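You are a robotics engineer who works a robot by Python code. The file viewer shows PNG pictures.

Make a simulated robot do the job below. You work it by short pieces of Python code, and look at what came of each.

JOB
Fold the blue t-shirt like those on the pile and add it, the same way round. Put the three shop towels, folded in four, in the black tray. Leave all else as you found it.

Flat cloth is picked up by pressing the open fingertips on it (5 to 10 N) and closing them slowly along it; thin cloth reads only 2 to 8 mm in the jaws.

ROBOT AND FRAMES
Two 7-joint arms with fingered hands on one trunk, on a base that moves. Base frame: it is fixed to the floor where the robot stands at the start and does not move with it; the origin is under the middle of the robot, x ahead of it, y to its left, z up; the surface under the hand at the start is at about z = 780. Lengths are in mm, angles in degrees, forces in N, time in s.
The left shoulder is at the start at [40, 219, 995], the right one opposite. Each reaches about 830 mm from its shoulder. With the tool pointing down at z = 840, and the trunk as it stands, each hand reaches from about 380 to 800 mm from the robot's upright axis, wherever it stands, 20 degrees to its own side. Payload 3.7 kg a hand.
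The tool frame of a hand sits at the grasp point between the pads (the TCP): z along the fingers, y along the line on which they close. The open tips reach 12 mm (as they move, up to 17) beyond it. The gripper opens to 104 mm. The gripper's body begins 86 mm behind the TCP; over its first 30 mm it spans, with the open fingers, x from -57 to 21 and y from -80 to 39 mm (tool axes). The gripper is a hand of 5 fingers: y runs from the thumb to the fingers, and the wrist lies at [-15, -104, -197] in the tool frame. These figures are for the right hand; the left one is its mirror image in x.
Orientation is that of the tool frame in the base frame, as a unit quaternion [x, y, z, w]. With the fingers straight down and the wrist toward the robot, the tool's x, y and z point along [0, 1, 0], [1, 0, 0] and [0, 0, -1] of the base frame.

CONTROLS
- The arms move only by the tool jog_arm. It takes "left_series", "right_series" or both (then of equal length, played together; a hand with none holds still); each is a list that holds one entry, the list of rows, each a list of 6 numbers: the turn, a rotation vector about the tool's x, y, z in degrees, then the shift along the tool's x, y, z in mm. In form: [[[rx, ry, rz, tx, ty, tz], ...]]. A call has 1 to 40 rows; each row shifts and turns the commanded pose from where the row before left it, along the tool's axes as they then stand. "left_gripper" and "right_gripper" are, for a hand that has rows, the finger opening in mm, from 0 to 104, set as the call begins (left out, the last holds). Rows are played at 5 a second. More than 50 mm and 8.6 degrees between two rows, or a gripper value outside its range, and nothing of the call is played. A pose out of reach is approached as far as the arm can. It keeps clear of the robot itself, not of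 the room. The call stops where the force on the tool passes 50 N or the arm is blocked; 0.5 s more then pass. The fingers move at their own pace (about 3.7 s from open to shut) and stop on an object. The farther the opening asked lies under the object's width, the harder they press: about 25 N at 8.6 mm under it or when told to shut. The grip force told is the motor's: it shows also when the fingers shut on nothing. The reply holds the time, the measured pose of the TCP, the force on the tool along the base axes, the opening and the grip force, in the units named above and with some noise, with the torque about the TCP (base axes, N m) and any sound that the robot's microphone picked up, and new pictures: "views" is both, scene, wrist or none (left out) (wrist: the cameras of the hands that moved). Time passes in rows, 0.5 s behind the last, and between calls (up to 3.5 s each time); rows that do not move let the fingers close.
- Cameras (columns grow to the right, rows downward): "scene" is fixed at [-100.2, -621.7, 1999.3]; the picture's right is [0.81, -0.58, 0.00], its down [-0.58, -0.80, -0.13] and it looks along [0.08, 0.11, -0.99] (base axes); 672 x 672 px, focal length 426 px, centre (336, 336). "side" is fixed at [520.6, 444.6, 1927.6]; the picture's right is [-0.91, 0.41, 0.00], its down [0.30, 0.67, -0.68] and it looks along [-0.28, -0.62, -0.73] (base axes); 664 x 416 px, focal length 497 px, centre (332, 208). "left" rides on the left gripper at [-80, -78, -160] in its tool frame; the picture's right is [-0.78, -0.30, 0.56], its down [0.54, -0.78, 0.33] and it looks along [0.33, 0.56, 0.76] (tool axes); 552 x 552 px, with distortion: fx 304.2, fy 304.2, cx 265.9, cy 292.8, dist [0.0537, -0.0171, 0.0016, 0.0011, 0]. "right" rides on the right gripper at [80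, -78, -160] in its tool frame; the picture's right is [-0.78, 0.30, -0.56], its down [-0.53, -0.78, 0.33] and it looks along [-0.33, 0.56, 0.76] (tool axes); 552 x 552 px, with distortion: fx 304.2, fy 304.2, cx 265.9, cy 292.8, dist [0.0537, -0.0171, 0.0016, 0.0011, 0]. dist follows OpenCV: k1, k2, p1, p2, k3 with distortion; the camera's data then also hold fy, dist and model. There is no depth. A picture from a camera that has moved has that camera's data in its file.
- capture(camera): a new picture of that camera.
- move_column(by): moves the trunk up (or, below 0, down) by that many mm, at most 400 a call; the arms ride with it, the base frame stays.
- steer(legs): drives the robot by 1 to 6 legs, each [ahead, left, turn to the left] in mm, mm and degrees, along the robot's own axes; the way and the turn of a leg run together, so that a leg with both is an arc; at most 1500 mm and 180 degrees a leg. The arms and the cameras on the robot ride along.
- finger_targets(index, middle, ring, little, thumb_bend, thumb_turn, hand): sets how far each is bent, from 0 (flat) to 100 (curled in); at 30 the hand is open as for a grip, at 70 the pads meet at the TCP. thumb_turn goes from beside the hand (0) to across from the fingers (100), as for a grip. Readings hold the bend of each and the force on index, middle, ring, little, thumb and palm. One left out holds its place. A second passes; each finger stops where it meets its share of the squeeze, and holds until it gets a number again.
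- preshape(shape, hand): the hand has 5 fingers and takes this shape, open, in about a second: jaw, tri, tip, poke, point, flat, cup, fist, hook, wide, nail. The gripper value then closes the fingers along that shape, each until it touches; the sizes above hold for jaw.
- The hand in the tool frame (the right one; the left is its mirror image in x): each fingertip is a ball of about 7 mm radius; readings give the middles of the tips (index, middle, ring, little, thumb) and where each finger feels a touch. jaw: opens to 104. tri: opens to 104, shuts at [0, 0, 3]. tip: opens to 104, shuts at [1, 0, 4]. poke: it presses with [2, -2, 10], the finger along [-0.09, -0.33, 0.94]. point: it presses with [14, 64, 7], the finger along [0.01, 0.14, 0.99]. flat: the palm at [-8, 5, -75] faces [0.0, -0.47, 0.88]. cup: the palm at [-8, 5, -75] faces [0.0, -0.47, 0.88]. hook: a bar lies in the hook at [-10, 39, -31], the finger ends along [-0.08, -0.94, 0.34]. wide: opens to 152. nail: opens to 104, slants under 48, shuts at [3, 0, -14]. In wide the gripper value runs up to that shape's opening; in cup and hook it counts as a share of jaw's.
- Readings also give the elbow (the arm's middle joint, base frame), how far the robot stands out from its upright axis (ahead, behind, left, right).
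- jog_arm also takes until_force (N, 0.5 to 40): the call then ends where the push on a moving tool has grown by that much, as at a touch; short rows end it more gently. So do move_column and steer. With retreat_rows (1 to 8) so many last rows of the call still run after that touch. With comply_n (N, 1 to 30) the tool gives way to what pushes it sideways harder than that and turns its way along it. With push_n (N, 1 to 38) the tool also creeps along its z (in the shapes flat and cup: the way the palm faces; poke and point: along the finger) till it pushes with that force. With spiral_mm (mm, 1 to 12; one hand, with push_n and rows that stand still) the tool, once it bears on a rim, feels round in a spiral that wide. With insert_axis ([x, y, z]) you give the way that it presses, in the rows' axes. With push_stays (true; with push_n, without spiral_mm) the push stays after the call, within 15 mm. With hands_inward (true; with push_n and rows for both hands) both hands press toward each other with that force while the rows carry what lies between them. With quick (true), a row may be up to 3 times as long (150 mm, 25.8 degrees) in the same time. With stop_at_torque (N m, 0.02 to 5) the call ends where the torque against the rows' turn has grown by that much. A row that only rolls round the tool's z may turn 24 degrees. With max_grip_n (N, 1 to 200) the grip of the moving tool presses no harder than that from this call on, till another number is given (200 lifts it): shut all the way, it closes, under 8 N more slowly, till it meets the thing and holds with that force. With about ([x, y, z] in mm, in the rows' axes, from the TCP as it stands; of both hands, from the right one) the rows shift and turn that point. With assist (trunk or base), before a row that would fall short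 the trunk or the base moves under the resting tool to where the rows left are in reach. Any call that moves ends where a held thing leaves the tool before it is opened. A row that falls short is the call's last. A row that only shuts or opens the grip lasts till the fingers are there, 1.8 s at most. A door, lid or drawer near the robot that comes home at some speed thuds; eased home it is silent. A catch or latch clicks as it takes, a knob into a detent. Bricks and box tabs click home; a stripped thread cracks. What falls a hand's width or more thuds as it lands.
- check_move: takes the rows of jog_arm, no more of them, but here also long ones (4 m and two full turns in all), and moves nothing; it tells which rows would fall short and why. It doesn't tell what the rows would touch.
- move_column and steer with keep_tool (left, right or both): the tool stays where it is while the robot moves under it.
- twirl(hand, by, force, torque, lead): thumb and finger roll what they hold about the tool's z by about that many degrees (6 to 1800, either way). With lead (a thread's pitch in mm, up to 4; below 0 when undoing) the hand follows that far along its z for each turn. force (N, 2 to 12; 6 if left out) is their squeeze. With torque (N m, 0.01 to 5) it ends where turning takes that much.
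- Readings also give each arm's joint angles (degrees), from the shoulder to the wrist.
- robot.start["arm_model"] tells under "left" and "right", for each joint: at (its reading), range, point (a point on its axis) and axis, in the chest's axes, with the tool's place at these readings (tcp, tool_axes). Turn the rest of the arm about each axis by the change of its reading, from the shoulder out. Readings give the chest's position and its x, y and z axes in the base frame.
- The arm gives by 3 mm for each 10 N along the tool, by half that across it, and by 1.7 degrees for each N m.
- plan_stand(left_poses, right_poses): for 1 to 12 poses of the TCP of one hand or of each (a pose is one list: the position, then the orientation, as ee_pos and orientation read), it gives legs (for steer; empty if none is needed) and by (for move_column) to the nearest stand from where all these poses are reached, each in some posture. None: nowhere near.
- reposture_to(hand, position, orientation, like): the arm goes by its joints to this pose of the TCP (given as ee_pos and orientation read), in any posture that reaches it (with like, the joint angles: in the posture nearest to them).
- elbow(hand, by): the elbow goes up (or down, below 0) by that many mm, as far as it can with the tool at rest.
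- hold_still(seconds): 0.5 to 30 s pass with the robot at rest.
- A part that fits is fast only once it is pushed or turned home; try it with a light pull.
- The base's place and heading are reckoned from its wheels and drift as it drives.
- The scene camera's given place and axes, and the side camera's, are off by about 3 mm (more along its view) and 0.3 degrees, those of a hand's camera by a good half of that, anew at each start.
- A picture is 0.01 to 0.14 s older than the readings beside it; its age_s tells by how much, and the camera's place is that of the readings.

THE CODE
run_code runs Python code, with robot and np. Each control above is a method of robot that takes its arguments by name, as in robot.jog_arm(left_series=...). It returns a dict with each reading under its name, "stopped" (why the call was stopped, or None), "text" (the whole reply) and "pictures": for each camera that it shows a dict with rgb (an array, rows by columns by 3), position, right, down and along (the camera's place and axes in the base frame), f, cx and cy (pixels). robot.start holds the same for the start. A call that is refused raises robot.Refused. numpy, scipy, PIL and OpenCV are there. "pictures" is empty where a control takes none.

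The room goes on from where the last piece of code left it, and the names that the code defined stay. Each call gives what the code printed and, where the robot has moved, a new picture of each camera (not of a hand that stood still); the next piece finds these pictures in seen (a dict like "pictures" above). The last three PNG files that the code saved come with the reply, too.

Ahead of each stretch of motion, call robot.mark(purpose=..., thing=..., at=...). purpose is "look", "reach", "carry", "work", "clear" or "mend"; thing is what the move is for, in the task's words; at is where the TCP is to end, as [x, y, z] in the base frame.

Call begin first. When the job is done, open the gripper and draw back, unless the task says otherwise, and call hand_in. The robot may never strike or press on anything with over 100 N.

Request:
begin()

```text
The code runs in /workdir/runs/start0.
time: 0.0
left_ee_pos: [488.9, -30.8, 939.7]
left_orientation: [0.708, 0.706, -0.003, 0.001]
left_wrist_force: [0.0, 0.0, 0.0]
left_ft_torque: [0.0, 0.0, 0.0]
left_grip_width: 103.6
left_grip_force: 0.0
left_shape: jaw
left_bend: [30.0, 30.0, 30.0, 30.0, 30.0, 97.0]
left_finger forces: [0.0, 0.0, 0.0, 0.0, 0.0, 0.1]
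left_fingertips: [[-6.5, 58.5, 2.0], [11.6, 58.4, 3.9], [28.2, 59.7, 0.0], [43.1, 57.2, -19.0], [0.2, -59.6, 2.2]]
left_joint angles: [97.1, 11.3, -71.5, 95.7, 61.6, -102.9, 76.3]
left_elbow: [351.9, 263.0, 1039.9]
right_ee_pos: [315.7, -480.5, 1015.7]
right_orientation: [0.706, 0.708, 0.002, -0.001]
right_wrist_force: [0.0, 0.0, 0.0]
right_ft_torque: [0.0, 0.0, 0.0]
right_grip_width: 103.6
right_grip_force: 0.0
right_shape: jaw
right_bend: [30.0, 30.0, 30.0, 30.0, 30.0, 97.0]
right_finger forces: [0.0, 0.0, 0.0, 0.0, 0.1, 0.0]
right_fingertips: [[6.4, 58.8, 3.0], [-11.2, 58.3, 4.6], [-27.1, 59.1, -0.1], [-43.3, 56.9, -19.2], [-0.3, -58.7, 1.5]]
right_joint angles: [55.6, 113.6, -24.4, 108.1, 110.4, -79.4, 7.5]
right_elbow: [-47.9, -513.0, 1076.9]
trunk travel left (down, up): [-232.0, 240.0]
robot x, y, heading: [-1.4, 3.0, 0.1]
stands out: [570.0, 430.0, 320.0, 580.0]
chest position: [0.4, -2.1, 994.3]
chest axes: [[1.0, 0.0, -0.0003], [0.0, 1.0, 0.0022], [0.0003, -0.0022, 1.0]]
at 0 s; pictures: scene, right, left, side
```

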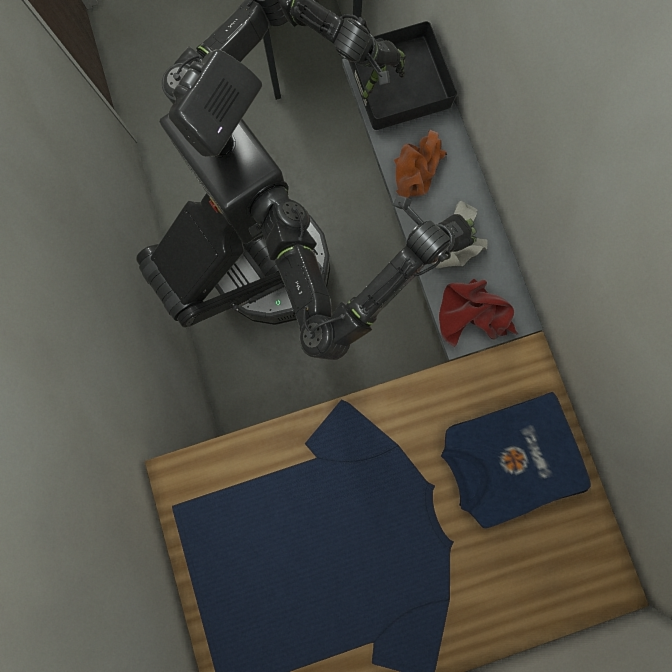

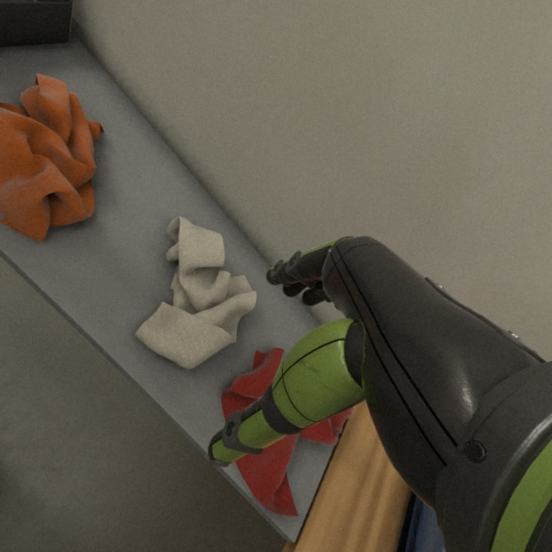

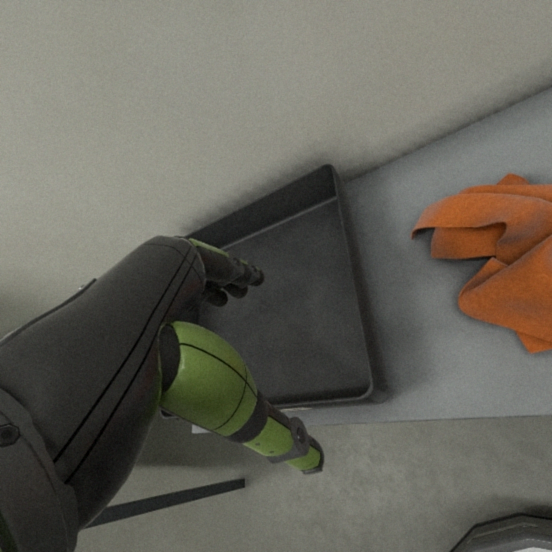

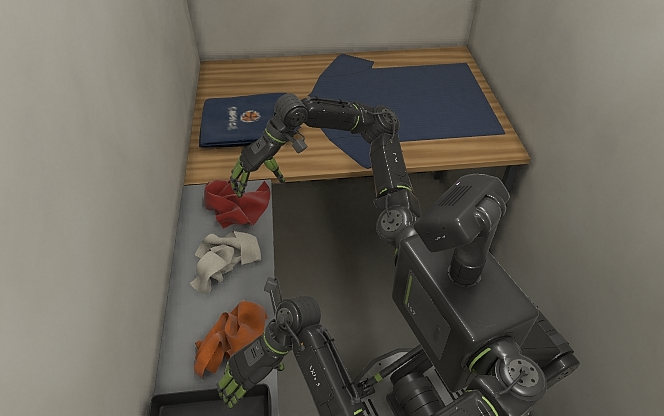

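```python
import numpy as np, cv2, os
from PIL import Image
S=robot.start
print(S.keys())
for k,v in S.items():
    if k not in('pictures','text'): print(k,v)
for k,p in S['pictures'].items():
    print(k,{a:(b if a!='rgb' else b.shape) for a,b in p.items()})
print(os.getcwd(), os.listdir('.'))
print([m for m in dir(robot) if not m.startswith('_')])
```

```text
dict_keys(['stopped', 'text', 'time', 'left_ee_pos', 'left_orientation', 'left_wrist_force', 'left_ft_torque', 'left_grip_width', 'left_grip_force', 'left_shape', 'left_bend', 'left_finger forces', 'left_fingertips', 'left_joint angles', 'left_elbow', 'right_ee_pos', 'right_orientation', 'right_wrist_force', 'right_ft_torque', 'right_grip_width', 'right_grip_force', 'right_shape', 'right_bend', 'right_finger forces', 'right_fingertips', 'right_joint angles', 'right_elbow', 'trunk travel left (down, up)', 'robot x, y, heading', 'stands out', 'chest position', 'chest axes', 'pictures', 'arm_model'])
stopped None
time 0.0
left_ee_pos [488.9, -30.8, 939.7]
left_orientation [0.708, 0.706, -0.003, 0.001]
left_wrist_force [0.0, 0.0, 0.0]
left_ft_torque [0.0, 0.0, 0.0]
left_grip_width 103.6
left_grip_force 0.0
left_shape jaw
left_bend [30.0, 30.0, 30.0, 30.0, 30.0, 97.0]
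left_finger forces [0.0, 0.0, 0.0, 0.0, 0.0, 0.1]
left_fingertips [[-6.5, 58.5, 2.0], [11.6, 58.4, 3.9], [28.2, 59.7, 0.0], [43.1, 57.2, -19.0], [0.2, -59.6, 2.2]]
left_joint angles [97.1, 11.3, -71.5, 95.7, 61.6, -102.9, 76.3]
left_elbow [351.9, 263.0, 1039.9]
right_ee_pos [315.7, -480.5, 1015.7]
right_orientation [0.706, 0.708, 0.002, -0.001]
right_wrist_force [0.0, 0.0, 0.0]
right_ft_torque [0.0, 0.0, 0.0]
right_grip_width 103.6
right_grip_force 0.0
right_shape jaw
right_bend [30.0, 30.0, 30.0, 30.0, 30.0, 97.0]
right_finger forces [0.0, 0.0, 0.0, 0.0, 0.1, 0.0]
right_fingertips [[6.4, 58.8, 3.0], [-11.2, 58.3, 4.6], [-27.1, 59.1, -0.1], [-43.3, 56.9, -19.2], [-0.3, -58.7, 1.5]]
right_joint angles [55.6, 113.6, -24.4, 108.1, 110.4, -79.4, 7.5]
right_elbow [-47.9, -513.0, 1076.9]
trunk travel left (down, up) [-232.0, 240.0]
robot x, y, heading [-1.4, 3.0, 0.1]
stands out [570.0, 430.0, 320.0, 580.0]
chest position [0.4, -2.1, 994.3]
chest axes [[1.0, 0.0, -0.0003], [0.0, 1.0, 0.0022], [0.0003, -0.0022, 1.0]]
arm_model {'left': {'at': [97.11, 11.3, -71.52, 95.73, 61.57, -102.88, 76.33], 'range': [[-66.0, 170.0], [-23.0, 147.0], [-147.0, 147.0], [2.0, 144.0], [-164.0, 164.0], [-115.0, 115.0], [-172.0, 172.0]], 'point': [[39.7, 152.8, 0.3], [39.7, 221.3, 0.1], [132.3, 240.0, 11.7], [351.2, 264.9, 45.4], [375.3, 178.5, 79.0], [384.7, -9.5, 143.9], [417.6, -10.1, 99.9]], 'axis': [[0.0, -1.0, 0.0022], [-0.1241, 0.0021, 0.9923], [-0.973, -0.1961, -0.1213], [0.1793, -0.3129, -0.9327], [-0.047, 0.9443, -0.3258], [-0.7787, -0.2389, -0.5801], [-0.5994, 0.0102, 0.8004]], 'slides': [False, False, False, False, False, False, False], 'tcp': [488.4, -26.9, -53.5], 'tool_axes': [[0.004, 0.9999, -0.0097], [1.0, -0.004, -0.003], [-0.0031, -0.0097, -0.9999]]}, 'right': {'at': [55.62, 113.63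, -24.35, 108.09, 110.4, -79.4, 7.47], 'range': [[-66.0, 170.0], [-23.0, 147.0], [-147.0, 147.0], [2.0, 144.0], [-164.0, 164.0], [-115.0, 115.0], [-172.0, 172.0]], 'point': [[39.7, -148.5, 0.9], [39.7, -217.0, 1.1], [8.2, -304.1, 22.8], [-48.8, -510.7, 84.2], [33.3, -517.1, 133.3], [210.1, -491.6, 221.3], [243.3, -491.5, 177.4]], 'axis': [[0.0, -1.0, 0.0022], [-0.5643, -0.0018, -0.8255], [-0.3309, -0.9157, 0.2282], [-0.4563, 0.3669, 0.8106], [0.8879, 0.1283, 0.4417], [0.1046, -0.9915, 0.0777], [0.6036, 0.0012, -0.7973]], 'slides': [False, False, False, False, False, False, False], 'tcp': [314.9, -476.3, 24.3], 'tool_axes': [[-0.0011, 1.0, 0.0008], [1.0, 0.0011, 0.0022], [0.0022, 0.0008, -1.0]]}}
scene {'position': array([-100.2, -621.7, 1999.3]), 'right': array([ 0.8113, -0.5846,  0.    ]), 'down': array([-0.5796, -0.8044, -0.13  ]), 'along': array([ 0.076 ,  0.1055, -0.9915]), 'f': 425.9, 'cx': 336.0, 'cy': 336.0, 'age_s': 0.021, 'rgb': (672, 672, 3)}
right {'position': array([ 237.3, -401.9, 1176.8]), 'right': array([ 0.2965, -0.7792,  0.5521]), 'down': array([-0.7753, -0.5339, -0.3373]), 'along': array([ 0.5576, -0.328 , -0.7624]), 'f': 304.2, 'cx': 265.9, 'cy': 292.8, 'fy': 304.2, 'dist': array([ 0.0537, -0.0171,  0.0016,  0.0011,  0.    ]), 'model': 'radial', 'age_s': 0.014, 'rgb': (552, 552, 3)}
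left {'position': array([ 411.6, -110.4, 1100.6]), 'right': array([-0.3008, -0.7771, -0.5528]), 'down': array([-0.776 ,  0.5364, -0.3318]), 'along': array([ 0.5544,  0.3291, -0.7645]), 'f': 304.2, 'cx': 265.9, 'cy': 292.8, 'fy': 304.2, 'dist': array([ 0.0537, -0.0171,  0.0016,  0.0011,  0.    ]), 'model': 'radial', 'age_s': 0.047, 'rgb': (552, 552, 3)}
side {'position': array([ 520.6,  444.6, 1927.6]), 'right': array([-0.9118,  0.4107,  0.    ]), 'down': array([ 0.3002,  0.6666, -0.6823]), 'along': array([-0.2802, -0.6221, -0.7311]), 'f': 497.2, 'cx': 332.0, 'cy': 208.0, 'age_s': 0.032, 'rgb': (416, 664, 3)}
/workdir/runs/start0 ['now.json', '.link', '.new', '.mark', '.shown', 'printed.txt', 'pics']
['Refused', 'start']
at 0 s; pictures: none, as the robot has not moved
```

```python
from scipy.spatial.transform import Rotation as R
def ray(p,u,v):
    if 'dist' in p:
        K=np.array([[p['f'],0,p['cx']],[0,p['fy'],p['cy']],[0,0,1.]])
        x,y=cv2.undistortPoints(np.array([[[u,v]]],float),K,np.array(p['dist']))[0,0]
    else:
        x,y=(u-p['cx'])/p['f'],(v-p['cy'])/p['f']
    d=x*np.array(p['right'])+y*np.array(p['down'])+np.array(p['along'])
    return np.array(p['position'],float),d/np.linalg.norm(d)
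def hit(p,u,v,z):
    o,d=ray(p,u,v); return o+d*(z-o[2])/d[2]
def proj(p,P):
    P=np.asarray(P,float); Q=P-np.array(p['position'])
    zc=Q@np.array(p['along']); x=Q@np.array(p['right'])/zc; y=Q@np.array(p['down'])/zc
    if 'dist' in p:
        k1,k2,p1,p2,k3=p['dist']; r2=x*x+y*y
        r2c=np.minimum(r2,3.0)
        g=1+k1*r2c+k2*r2c**2+k3*r2c**3
        x,y=x*g+2*p1*x*y+p2*(r2+2*x*x), y*g+p1*(r2+2*y*y)+2*p2*x*y
    u=p['cx']+p['f']*x; v=p['cy']+p.get('fy',p['f'])*y
    u=np.where(zc>1,u,-1e4); v=np.where(zc>1,v,-1e4)
    return np.stack([u,v],-1)
def tri(*obs):
    A=np.zeros((3,3));b=np.zeros(3);rs=[]
    for p,u,v in obs:
        o,d=ray(p,u,v);M=np.eye(3)-np.outer(d,d);A+=M;b+=M@o;rs.append((o,M))
    X=np.linalg.solve(A,b)
    return X.round(1),[round(float(np.linalg.norm(M@(X-o))),1) for o,M in rs]
def ortho(p,x0,x1,y0,y1,z,s=1.0,grid=50,gain=1.0,gamma=1.0):
    # picture up = +x, picture left = +y
    H=int((x1-x0)*s);W=int((y1-y0)*s)
    xs=x1-(np.arange(H)+.5)/s; ys=y1-(np.arange(W)+.5)/s
    X,Y=np.meshgrid(xs,ys,indexing='ij')
    uv=proj(p,np.stack([X,Y,np.full_like(X,z)],-1)).astype(np.float32)
    im=cv2.remap(np.ascontiguousarray(p['rgb']),uv[...,0],uv[...,1],cv2.INTER_CUBIC)
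    im=(np.clip((im/255.*gain),0,1)**gamma*255).astype(np.uint8)
    if grid:
        ov=im.copy()
        for x in range(int(np.ceil(x0/grid))*grid,int(x1)+1,grid):
            r=int((x1-x)*s); cv2.line(ov,(0,r),(W,r),(255,255,255),1)
        for y in range(int(np.ceil(y0/grid))*grid,int(y1)+1,grid):
            c=int((y1-y)*s); cv2.line(ov,(c,0),(c,H),(255,255,255),1)
        im=cv2.addWeighted(ov,.22,im,.78,0)
        for x in range(int(np.ceil(x0/grid))*grid,int(x1)+1,grid):
            r=int((x1-x)*s); cv2.putText(im,str(x),(2,r-2),0,.38,(255,255,0),1,cv2.LINE_AA)
        for y in range(int(np.ceil(y0/grid))*grid,int(y1)+1,grid):
            c=int((y1-y)*s); cv2.putText(im,str(y),(c+1,11),0,.36,(0,255,255),1,cv2.LINE_AA)
    return im
def save(im,n): Image.fromarray(im).save(n+'.png')
def crop(p,u0,v0,u1,v1,k=3,gain=1.0,gamma=1.0):
    im=p['rgb'][v0:v1,u0:u1]
    im=cv2.resize(im,None,fx=k,fy=k,interpolation=cv2.INTER_CUBIC)
    return (np.clip((im/255.*gain),0,1)**gamma*255).astype(np.uint8)
P0=S['pictures']
save(ortho(P0['scene'],-800,750,-1400,550,780,0.65,100,1.3),'a')
save(crop(P0['scene'],400,360,672,620,4,1.5),'b')
save(crop(P0['side'],170,30,560,220,3,1.4),'c')
```

```text
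at 0 s; pictures: a.png, b.png, c.png
```

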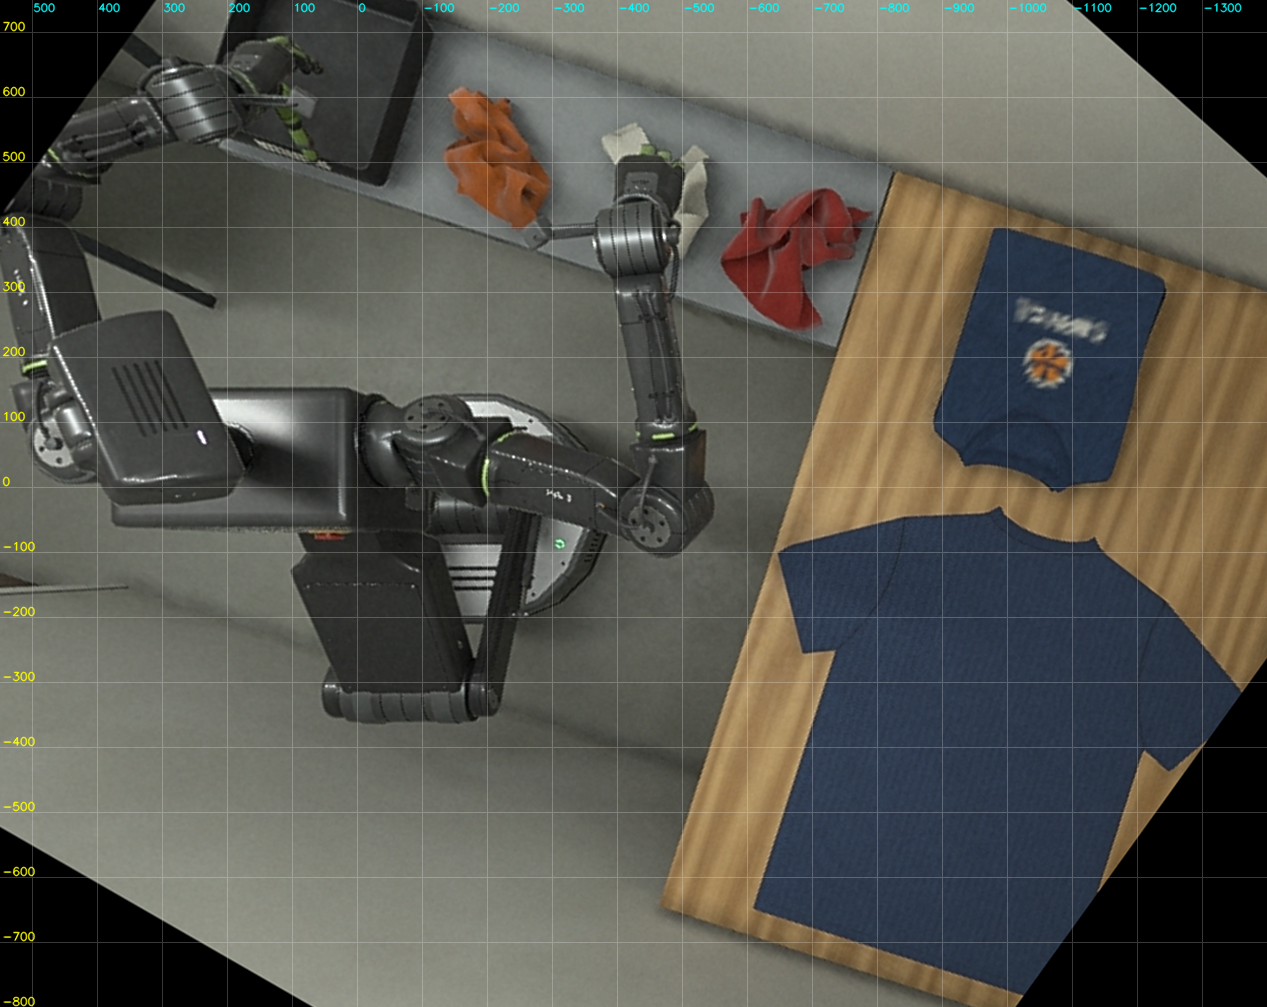

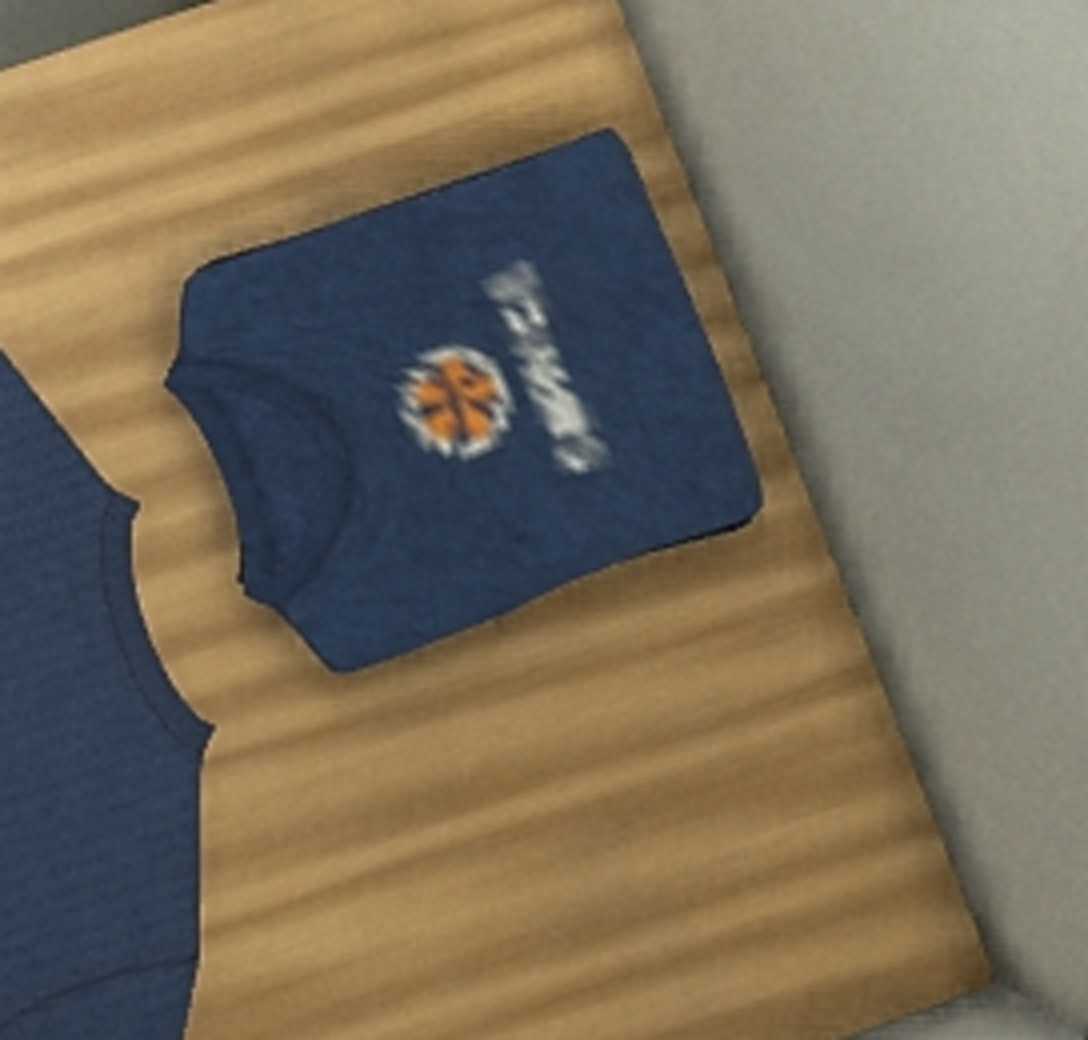

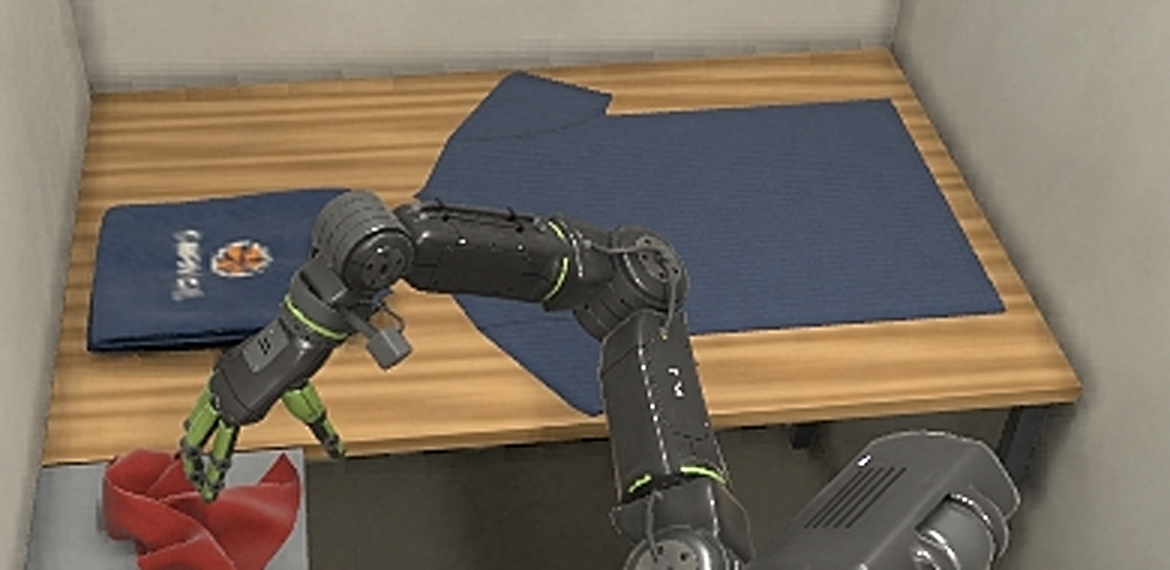

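```python
sc,sd=P0['scene'],P0['side']
def sdp(a,b): return (170+a/3-.33,30+b/3-.33)
def scp(a,b): return (400+a/4-.375,360+b/4-.375)
print('near right corner',tri((sc,145,461),(sd,*sdp(1080,385))))
print('far left corner',tri((sc,*scp(996,980)),(sd,*sdp(92,95))))
print('near left',tri((sc,544,332),(sd,*sdp(42,465))))
print('hem near',tri((sc,172.5,506.5),(sd,*sdp(1004,310))))
print('far sleeve under',tri((sc,372,663),(sd,*sdp(612,95))))
print('far armpit',tri((sc,373.5,642),(sd,*sdp(606,115))))
print('pile near back',tri((sc,*scp(615,130)),(sd,*sdp(90,340))))
print('pile far back',tri((sc,*scp(762,505)),(sd,*sdp(108,208))))
print('pile logo',tri((sc,*scp(458,400)),(sd,*sdp(241,259))))
print('shelf corner',tri((sc,449,360),(sd,*sdp(304,450))))
save(crop(sc,330,0,560,380,3,1.5),'a')
save(crop(sd,130,160,330,416,4,1.4),'b')
```

```text
near right corner (array([-642.8, -465.6,  781.1]), [0.9, 0.9])
far left corner (array([  245.9, -1563.6,   781.3]), [1.2, 1.2])
near left (array([ 486. , -832.9,  778.7]), [2.6, 2.6])
hem near (array([-645.7, -611.9,  784.1]), [1.2, 1.2])
far sleeve under (array([ -435.6, -1244.1,   787.5]), [2.1, 2.1])
far armpit (array([ -404.9, -1206.9,   783.5]), [3.8, 3.8])
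pile near back (array([ 386.7, -973.3,  814.8]), [1.1, 1.1])
pile far back (array([  303.6, -1219.5,   819.5]), [1.3, 1.3])
pile logo (array([  181.8, -1048.1,   818.4]), [1.6, 1.6])
shelf corner (array([ 214.2, -736.8,  778. ]), [2.0, 2.0])
at 0 s; pictures: a.png, b.png
```

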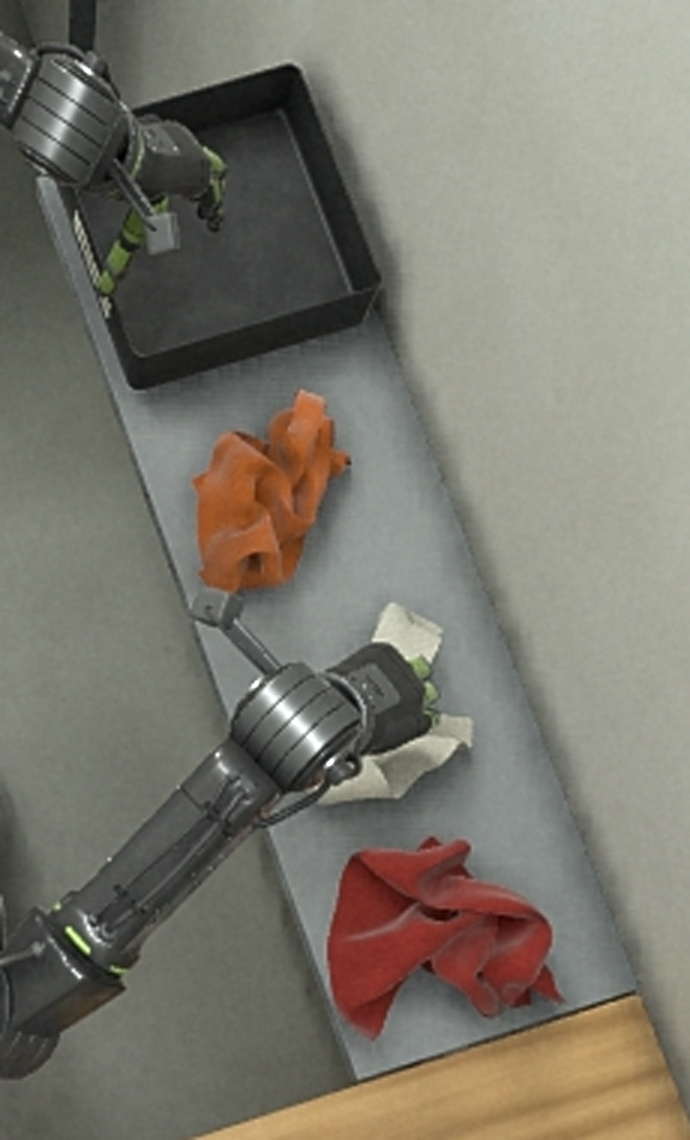

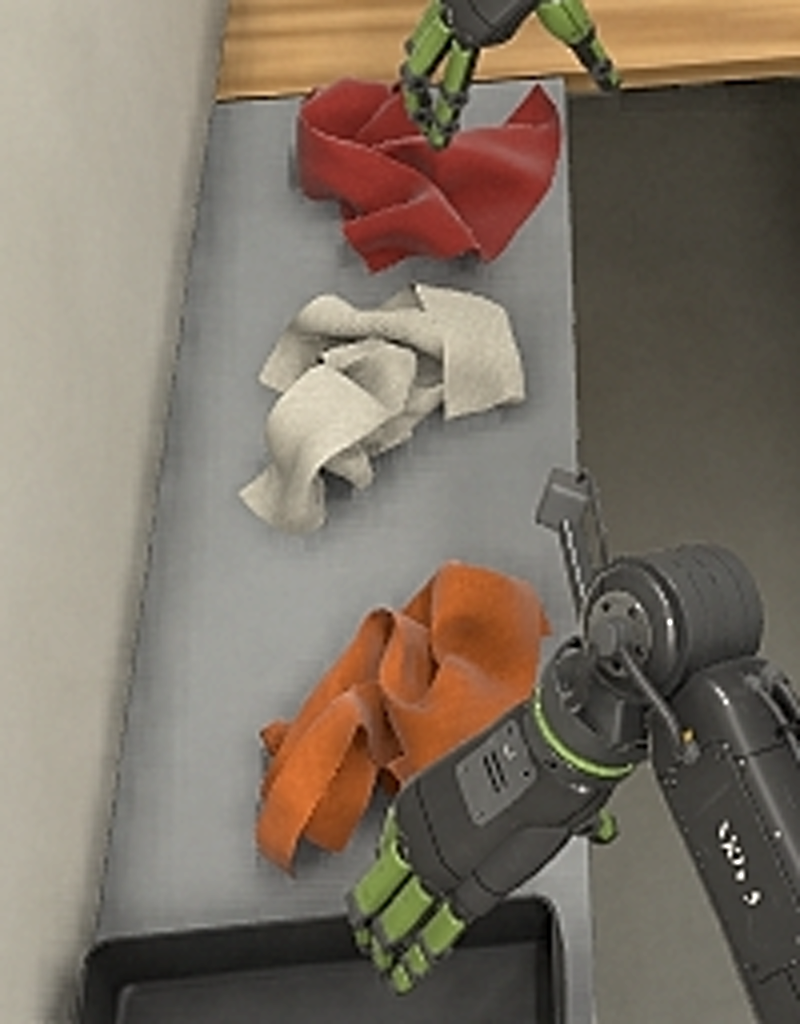

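```python
TH=-108.0
RW=R.from_euler('z',TH,degrees=True).as_matrix()   # room -> base
def w2b(P): return np.asarray(P,float)@RW.T
def b2w(P): return np.asarray(P,float)@RW
def wcam(p):
    q=dict(p)
    for k in('position','right','down','along'): q[k]=b2w(p[k])
    return q
scw,sdw=wcam(sc),wcam(sd)
save(ortho(scw,550,1450,-520,760,783,1.0,50,1.5),'a')
save(ortho(sdw,550,1450,-520,760,783,1.0,50,1.3),'b')
save(ortho(scw,-700,900,-800,900,0,0.6,100,1.6),'c')
```

```text
at 0 s; pictures: a.png, b.png, c.png
```

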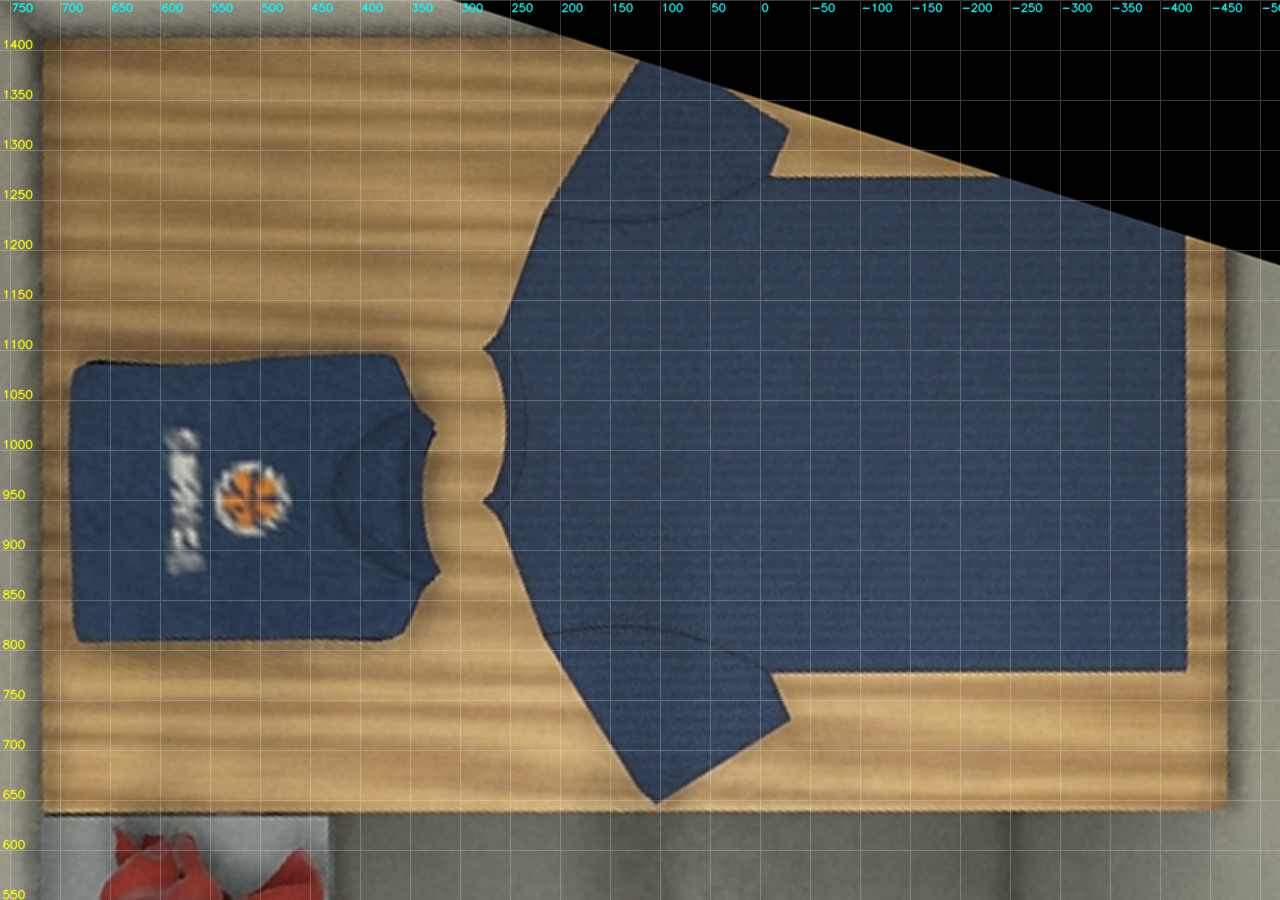

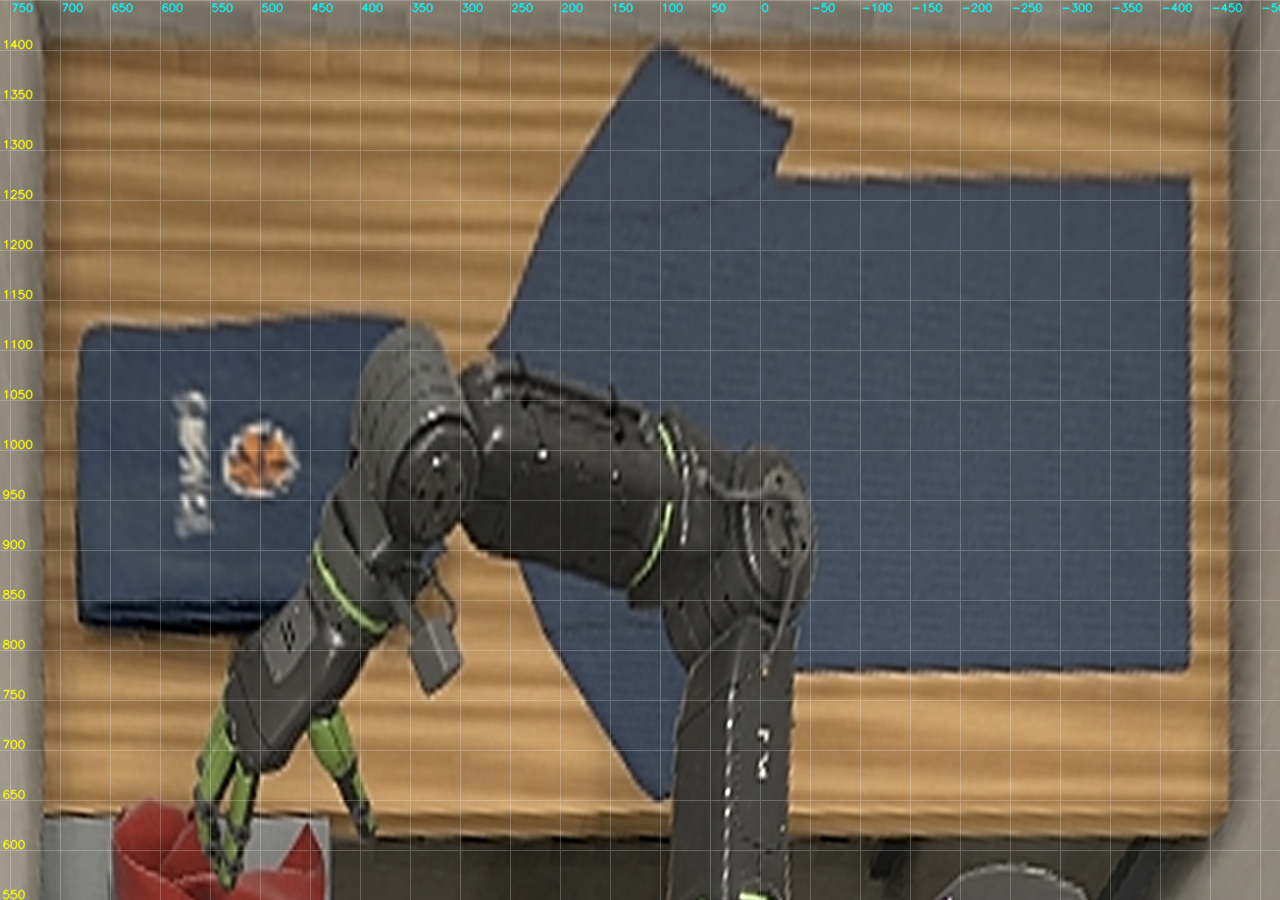

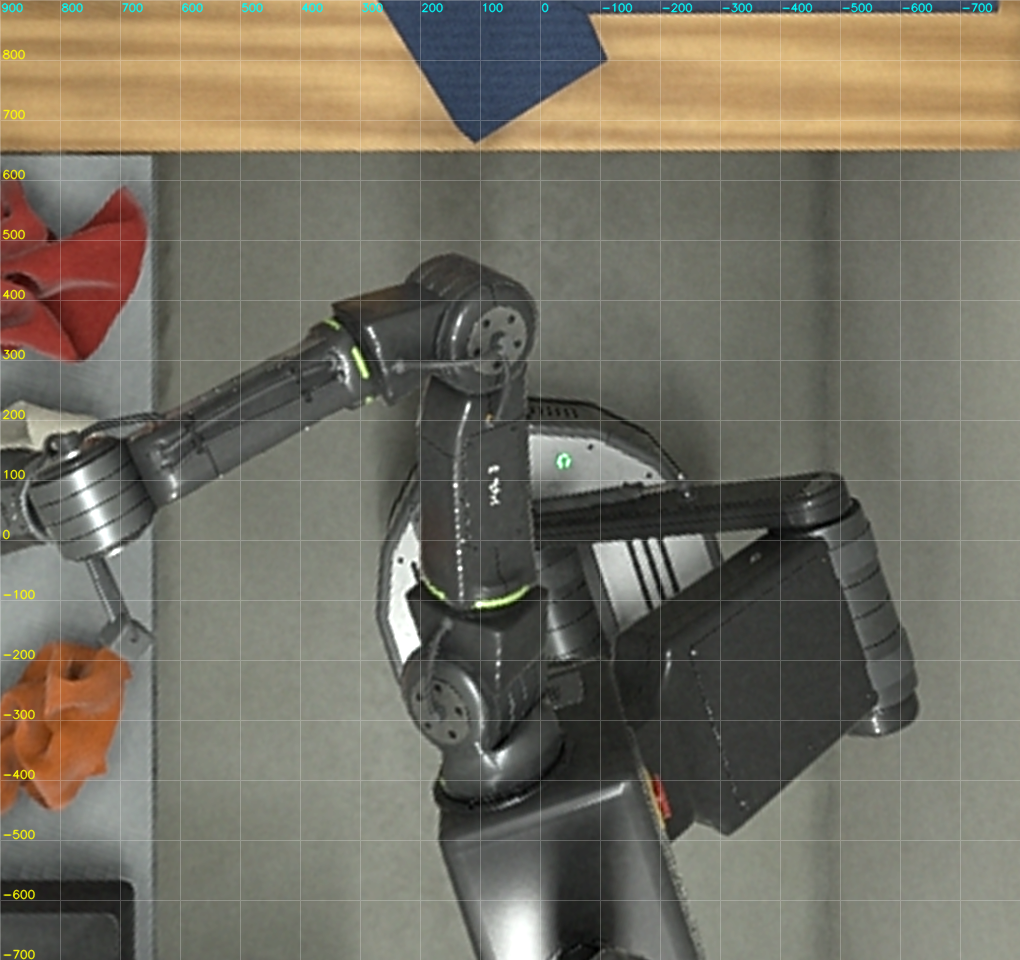

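```python
AM=S['arm_model']
def fk(h,q):
    m=AM[h]; Rm=np.eye(3); t=np.zeros(3); pts=[];axs=[]
    for i in range(7):
        p=np.array(m['point'][i]);a=np.array(m['axis'][i]);a=a/np.linalg.norm(a)
        pts.append(Rm@p+t);axs.append(Rm@a)
        Ri=R.from_rotvec(a*np.radians(q[i]-m['at'][i])).as_matrix()
        t=Rm@(p-Ri@p)+t; Rm=Rm@Ri
    T=R.from_matrix(np.array(m['tool_axes']).T).as_matrix()
    return Rm@np.array(m['tcp'])+t, Rm@T, np.array(pts), np.array(axs)
for h in('left','right'):
    p,Rm,pts,axs=fk(h,S[h+'_joint angles'])
    print(h,p,Rm.round(2),(pts-p)@Rm, np.linalg.norm(pts[3]-pts[1]),np.linalg.norm(pts[5]-pts[3]))
    for e in (2,10,20,30): 
        q=list(S[h+'_joint angles']);q[3]=e;pp=fk(h,q)[2];print(e,np.linalg.norm(pp[5]-pp[1]))
r=robot.check_move(right_series=[[[0,0,0,150,50,0]]])
print(r)
save(crop(sd,330,150,620,416,4,1.8,0.8),'a')
save(crop(sc,120,0,400,370,3,1.8,0.8),'b')
```

```text
left [488.39022768 -26.80912563 -53.52748557] [[ 0.    1.   -0.  ]
 [ 1.   -0.   -0.01]
 [-0.01 -0.   -1.  ]] [[ 177.3251958  -449.60246989  -53.78801563]
 [ 245.82344105 -449.87272024  -54.24338654]
 [ 264.77432303 -357.39096607  -66.36770996]
 [ 290.21037701 -138.71862711 -101.12868421]
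 [ 203.61269532 -114.35995977 -134.02590067]
 [  15.06969515 -104.36679951 -197.24016991]
 [  15.02791697  -71.33144528 -153.337623  ]] 317.7818448124287 293.4618553715843
2 610.532547525242
10 611.1022308139156
20 607.6353084622398
30 599.5514257940143
right [ 314.98416532 -476.1842715    23.81100366] [[-0.  1.  0.]
 [ 1.  0.  0.]
 [ 0.  0. -1.]] [[ 327.93714317 -274.96109658   23.17095267]
 [ 259.43759534 -275.03308592   22.85988311]
 [ 172.38611154 -306.55829767    1.00238572]
 [ -34.10312884 -363.59695152  -60.73338653]
 [ -40.50449369 -281.3935032  -109.65981715]
 [ -15.02723841 -104.38300003 -197.24224251]
 [ -14.99886886  -71.27960374 -153.26924683]] 317.801116691046 293.58206689101434
2 610.6774189576373
10 611.2391847162844
20 607.7613755316645
30 599.6655831042564
{'stopped': None, 'text': 'every row is in reach\nright fingertips at the last pose, as now bent (base frame): [[423.0, -324.0, 1015.0], [424.0, -341.0, 1014.0], [424.0, -358.0, 1018.0], [422.0, -373.0, 1037.0], [306.0, -330.0, 1016.0]]', 'every row is in reach': '', 'right fingertips at the last pose, as now bent (base frame)': [[423.0, -324.0, 1015.0], [424.0, -341.0, 1014.0], [424.0, -358.0, 1018.0], [422.0, -373.0, 1037.0], [306.0, -330.0, 1016.0]], 'pictures': {}}
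at 0 s; pictures: scene, side, a.png, b.png
```

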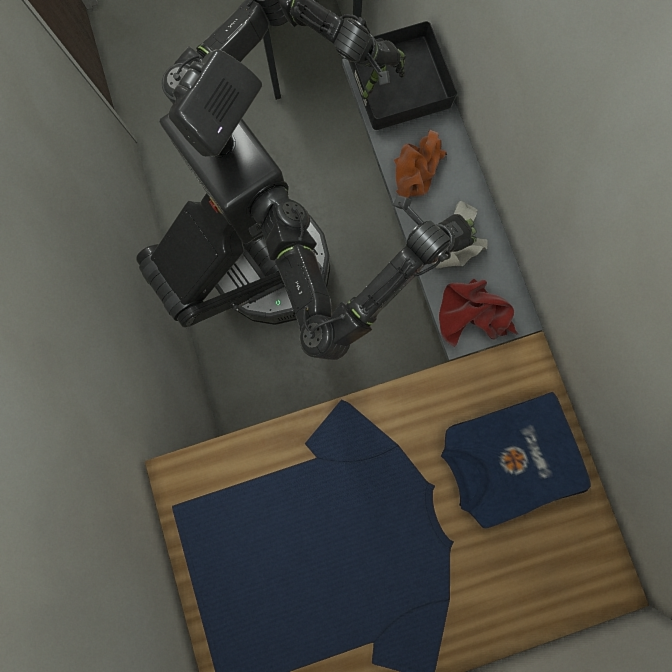

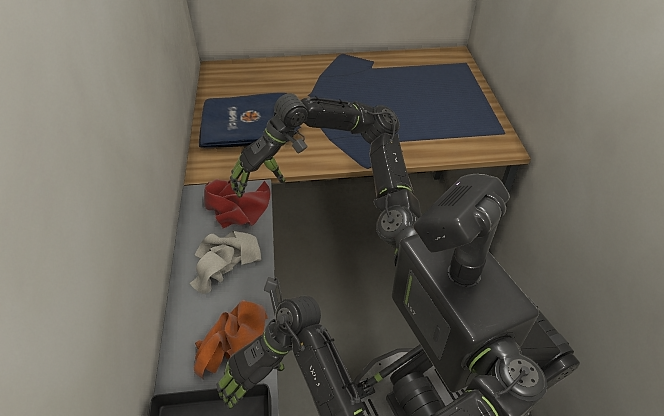

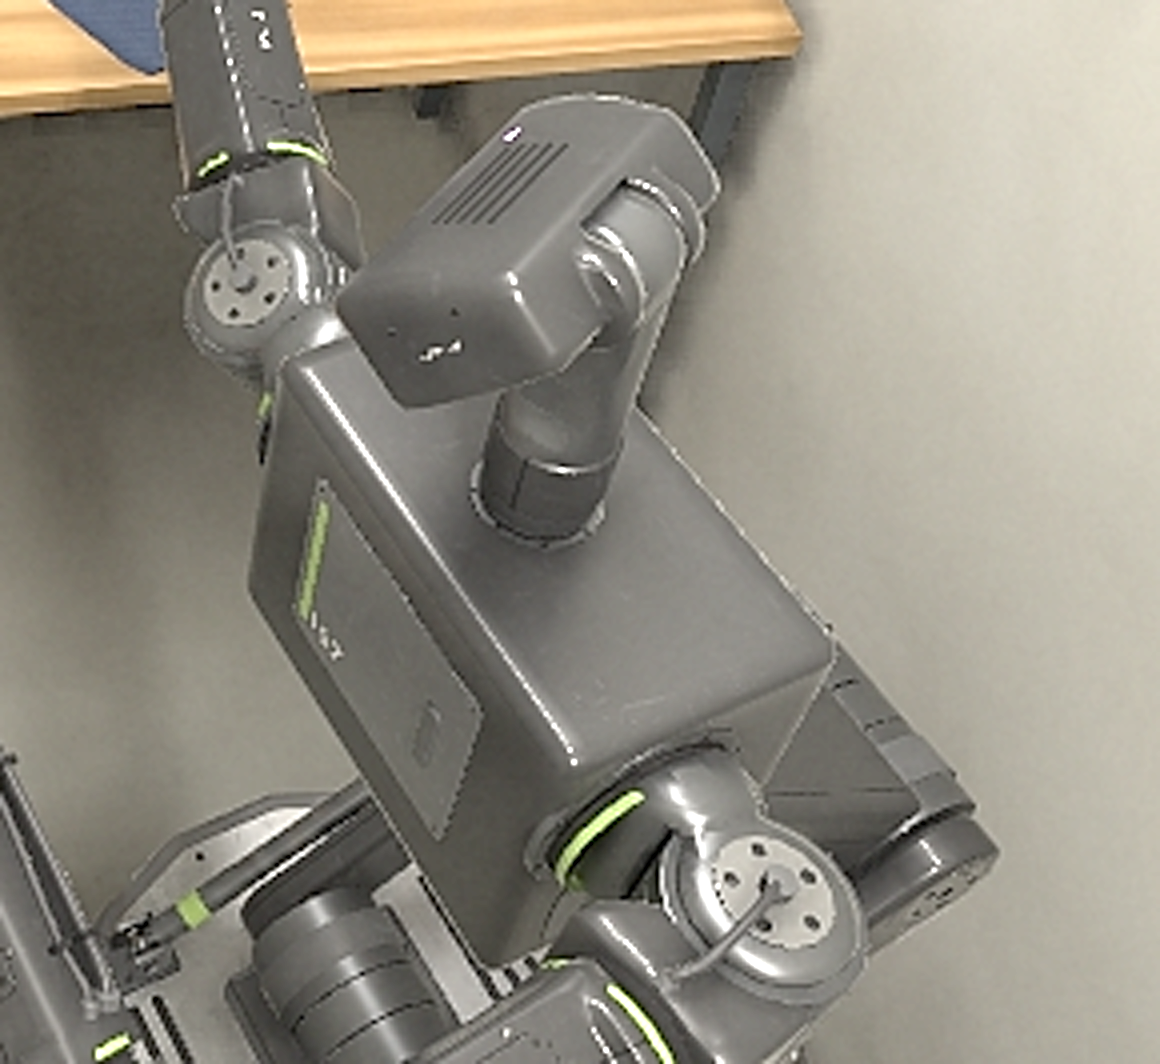

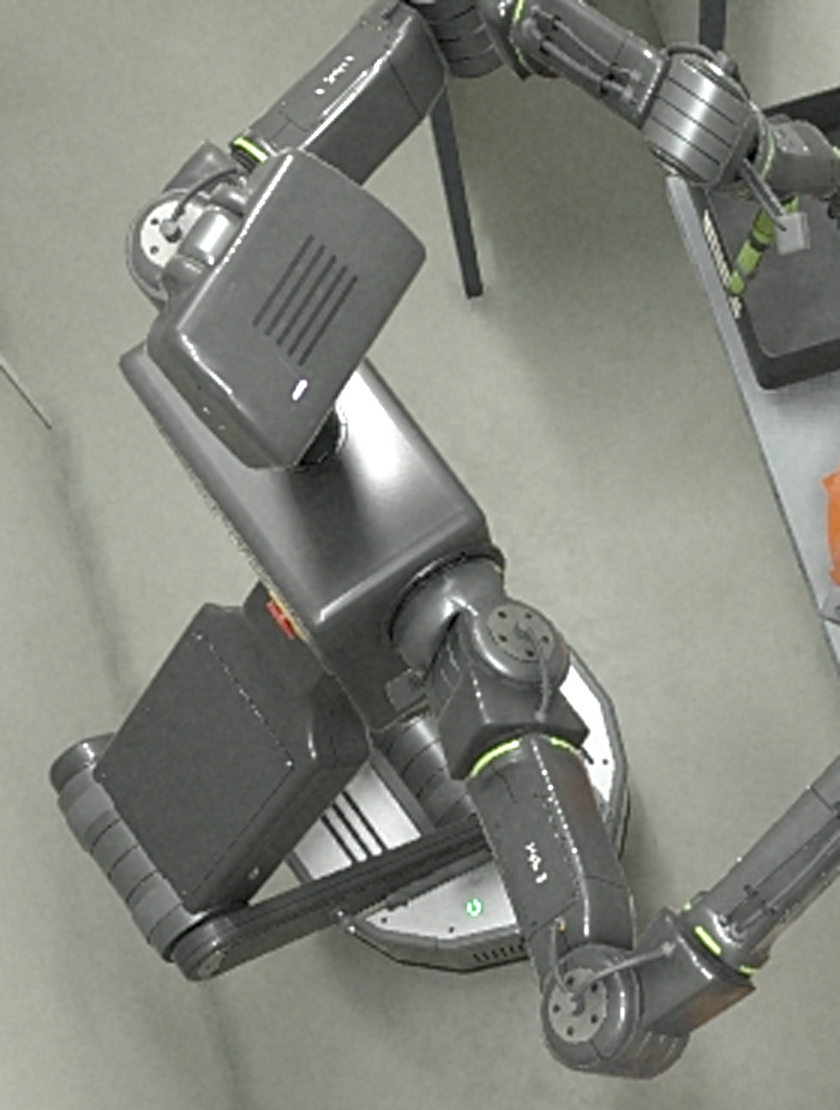

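```python
def s2(a,b): return (330+a/4-.375,150+b/4-.375)
def c2(a,b): return (120+a/3-.33,b/3-.33)
print('chest FR top',tri((sc,*c2(480,518)),(sd,*s2(305,368))))
print('chest BL top',tri((sc,*c2(122,358)),(sd,*s2(830,655))))
print('knee left',tri((sc,*c2(70,760)),(sd,*s2(960,860))))
for x in (100,115,125,140):
    o,d=ray(sd,*s2(250,590)); print('FR bottom',o+d*(x-o[0])/d[0])
    o,d=ray(sd,*s2(485,962)); print('FL bottom',o+d*(x-o[0])/d[0])
from scipy.optimize import least_squares
def ori(yaw=0,pitch=0,roll=0):
    # room frame; yaw about z (left +); pitch>0: fingers point forward; roll>0: fingers point to the left
    B=np.array([[0,1,0],[1,0,0],[0,0,-1.]]).T
    return R.from_euler('z',yaw,degrees=True).as_matrix()@R.from_euler('x',roll,degrees=True).as_matrix()@R.from_euler('y',-pitch,degrees=True).as_matrix()@B
def ik(h,p,Rm,q0,w=0.02,elb=None):
    lo=np.array(AM[h]['range'])[:,0]+1;hi=np.array(AM[h]['range'])[:,1]-1
    q0=np.clip(q0,lo+.01,hi-.01)
    def f(q):
        P,RR,pts,_=fk(h,q)
        e=[P-p,R.from_matrix(RR@Rm.T).as_rotvec()*300,(q-q0)*w]
        if elb is not None: e.append((pts[3]-elb)*0.02)
        return np.concatenate(e)
    s=least_squares(f,q0,bounds=(lo,hi))
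    return s.x,np.linalg.norm(s.fun[:6])
def chest(stand):
    x,y,hd,z=stand
    return np.array([x,y,z]),R.from_euler('z',hd,degrees=True).as_matrix()
def postures(h,stand,P,Rm,n=12):
    c,C=chest(stand); p=C.T@(np.array(P)-c); Rc=C.T@Rm
    sh=np.array(AM[h]['point'][1]); wr=p+Rc@np.array([15 if h=='left' else -15,-104.4,-197.2])
    ax=(wr-sh);L=np.linalg.norm(ax);ax/=L
    up=np.array([0,0,1.])-ax[2]*ax;up/=np.linalg.norm(up);out=np.cross(up,ax)*(1 if h=='left' else -1)
    res=[];q=np.array([60,20,-30,70,30,-80,40.]) if h=='left' else np.array([60,20,-30,70,30,-80,40.])
    print(h,'shoulder-wrist',round(L))
    for a in range(-90,61,30):
        e=sh+ax*L/2+250*(np.cos(np.radians(a))*out+np.sin(np.radians(a))*up)
        q,err=ik(h,p,Rc,q,0.001,e)
        pts=fk(h,q)[2]
        print('  ',a,q.round(0),round(err,1),'elbow',(C@pts[3]+c).round(0))
postures('right',(230,30,-15,994),(800,-400,790),ori(-15))
postures('left',(230,30,-15,994),(700,55,790),ori(-15))
```

```text
chest FR top (array([  85.9, -130.6, 1064.5]), [4.8, 4.8])
chest BL top (array([ -62.5,  139.2, 1067.7]), [1.0, 1.0])
knee left (array([-357.2,  141.9,  595.9]), [3.0, 3.0])
FR bottom [ 100.         -121.29582903  861.38073547]
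FL bottom [100.         141.5527673  864.79696442]
FR bottom [ 115.         -101.11409475  899.40567358]
FL bottom [115.         152.36044322 902.7000684 ]
FR bottom [125.         -87.65960524 924.75563232]
FL bottom [125.         159.5655605  927.96880439]
FR bottom [140.         -67.47787096 962.78057043]
FL bottom [140.         170.37323641 965.87190837]
right shoulder-wrist 522
   -90 [ 55.   6.   4.  70.   4. -89.  -6.] 0.0 elbow [ 465. -293.  832.]
   -60 [ 58.  22. -22.  70.  28. -84.  11.] 0.0 elbow [ 435. -367.  853.]
   -30 [ 69.  35. -52.  70.  49. -73.  25.] 0.0 elbow [ 414. -421.  911.]
   0 [ 89.  41. -90.  70.  69. -58.  36.] 0.0 elbow [ 407. -441.  991.]
   30 [ 109.   36. -127.   70.   90.  -40.   40.] 0.0 elbow [ 416. -422. 1070.]
   60 [ 117.   29. -146.   70.  107.  -30.   37.] 0.0 elbow [ 428. -394. 1108.]
left shoulder-wrist 309
   -90 [  40.   25.  -32.  127.   25. -114.   44.] 0.2 elbow [553. 300. 782.]
   -60 [  40.   25.  -32.  127.   25. -114.   44.] 0.1 elbow [553. 301. 782.]
   -30 [  55.   39.  -51.  127.   40. -103.   62.] 0.0 elbow [584. 360. 859.]
   0 [ 89.  48. -91. 127.  52. -83.  81.] 0.0 elbow [602. 390. 990.]
   30 [ 123.   39. -130.  127.   59.  -60.   98.] 0.0 elbow [ 589.  357. 1121.]
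   60 [ 135.   27. -146.  127.   59.  -45.  109.] 0.0 elbow [ 567.  309. 1187.]
at 0 s; pictures: none, as the robot has not moved
```

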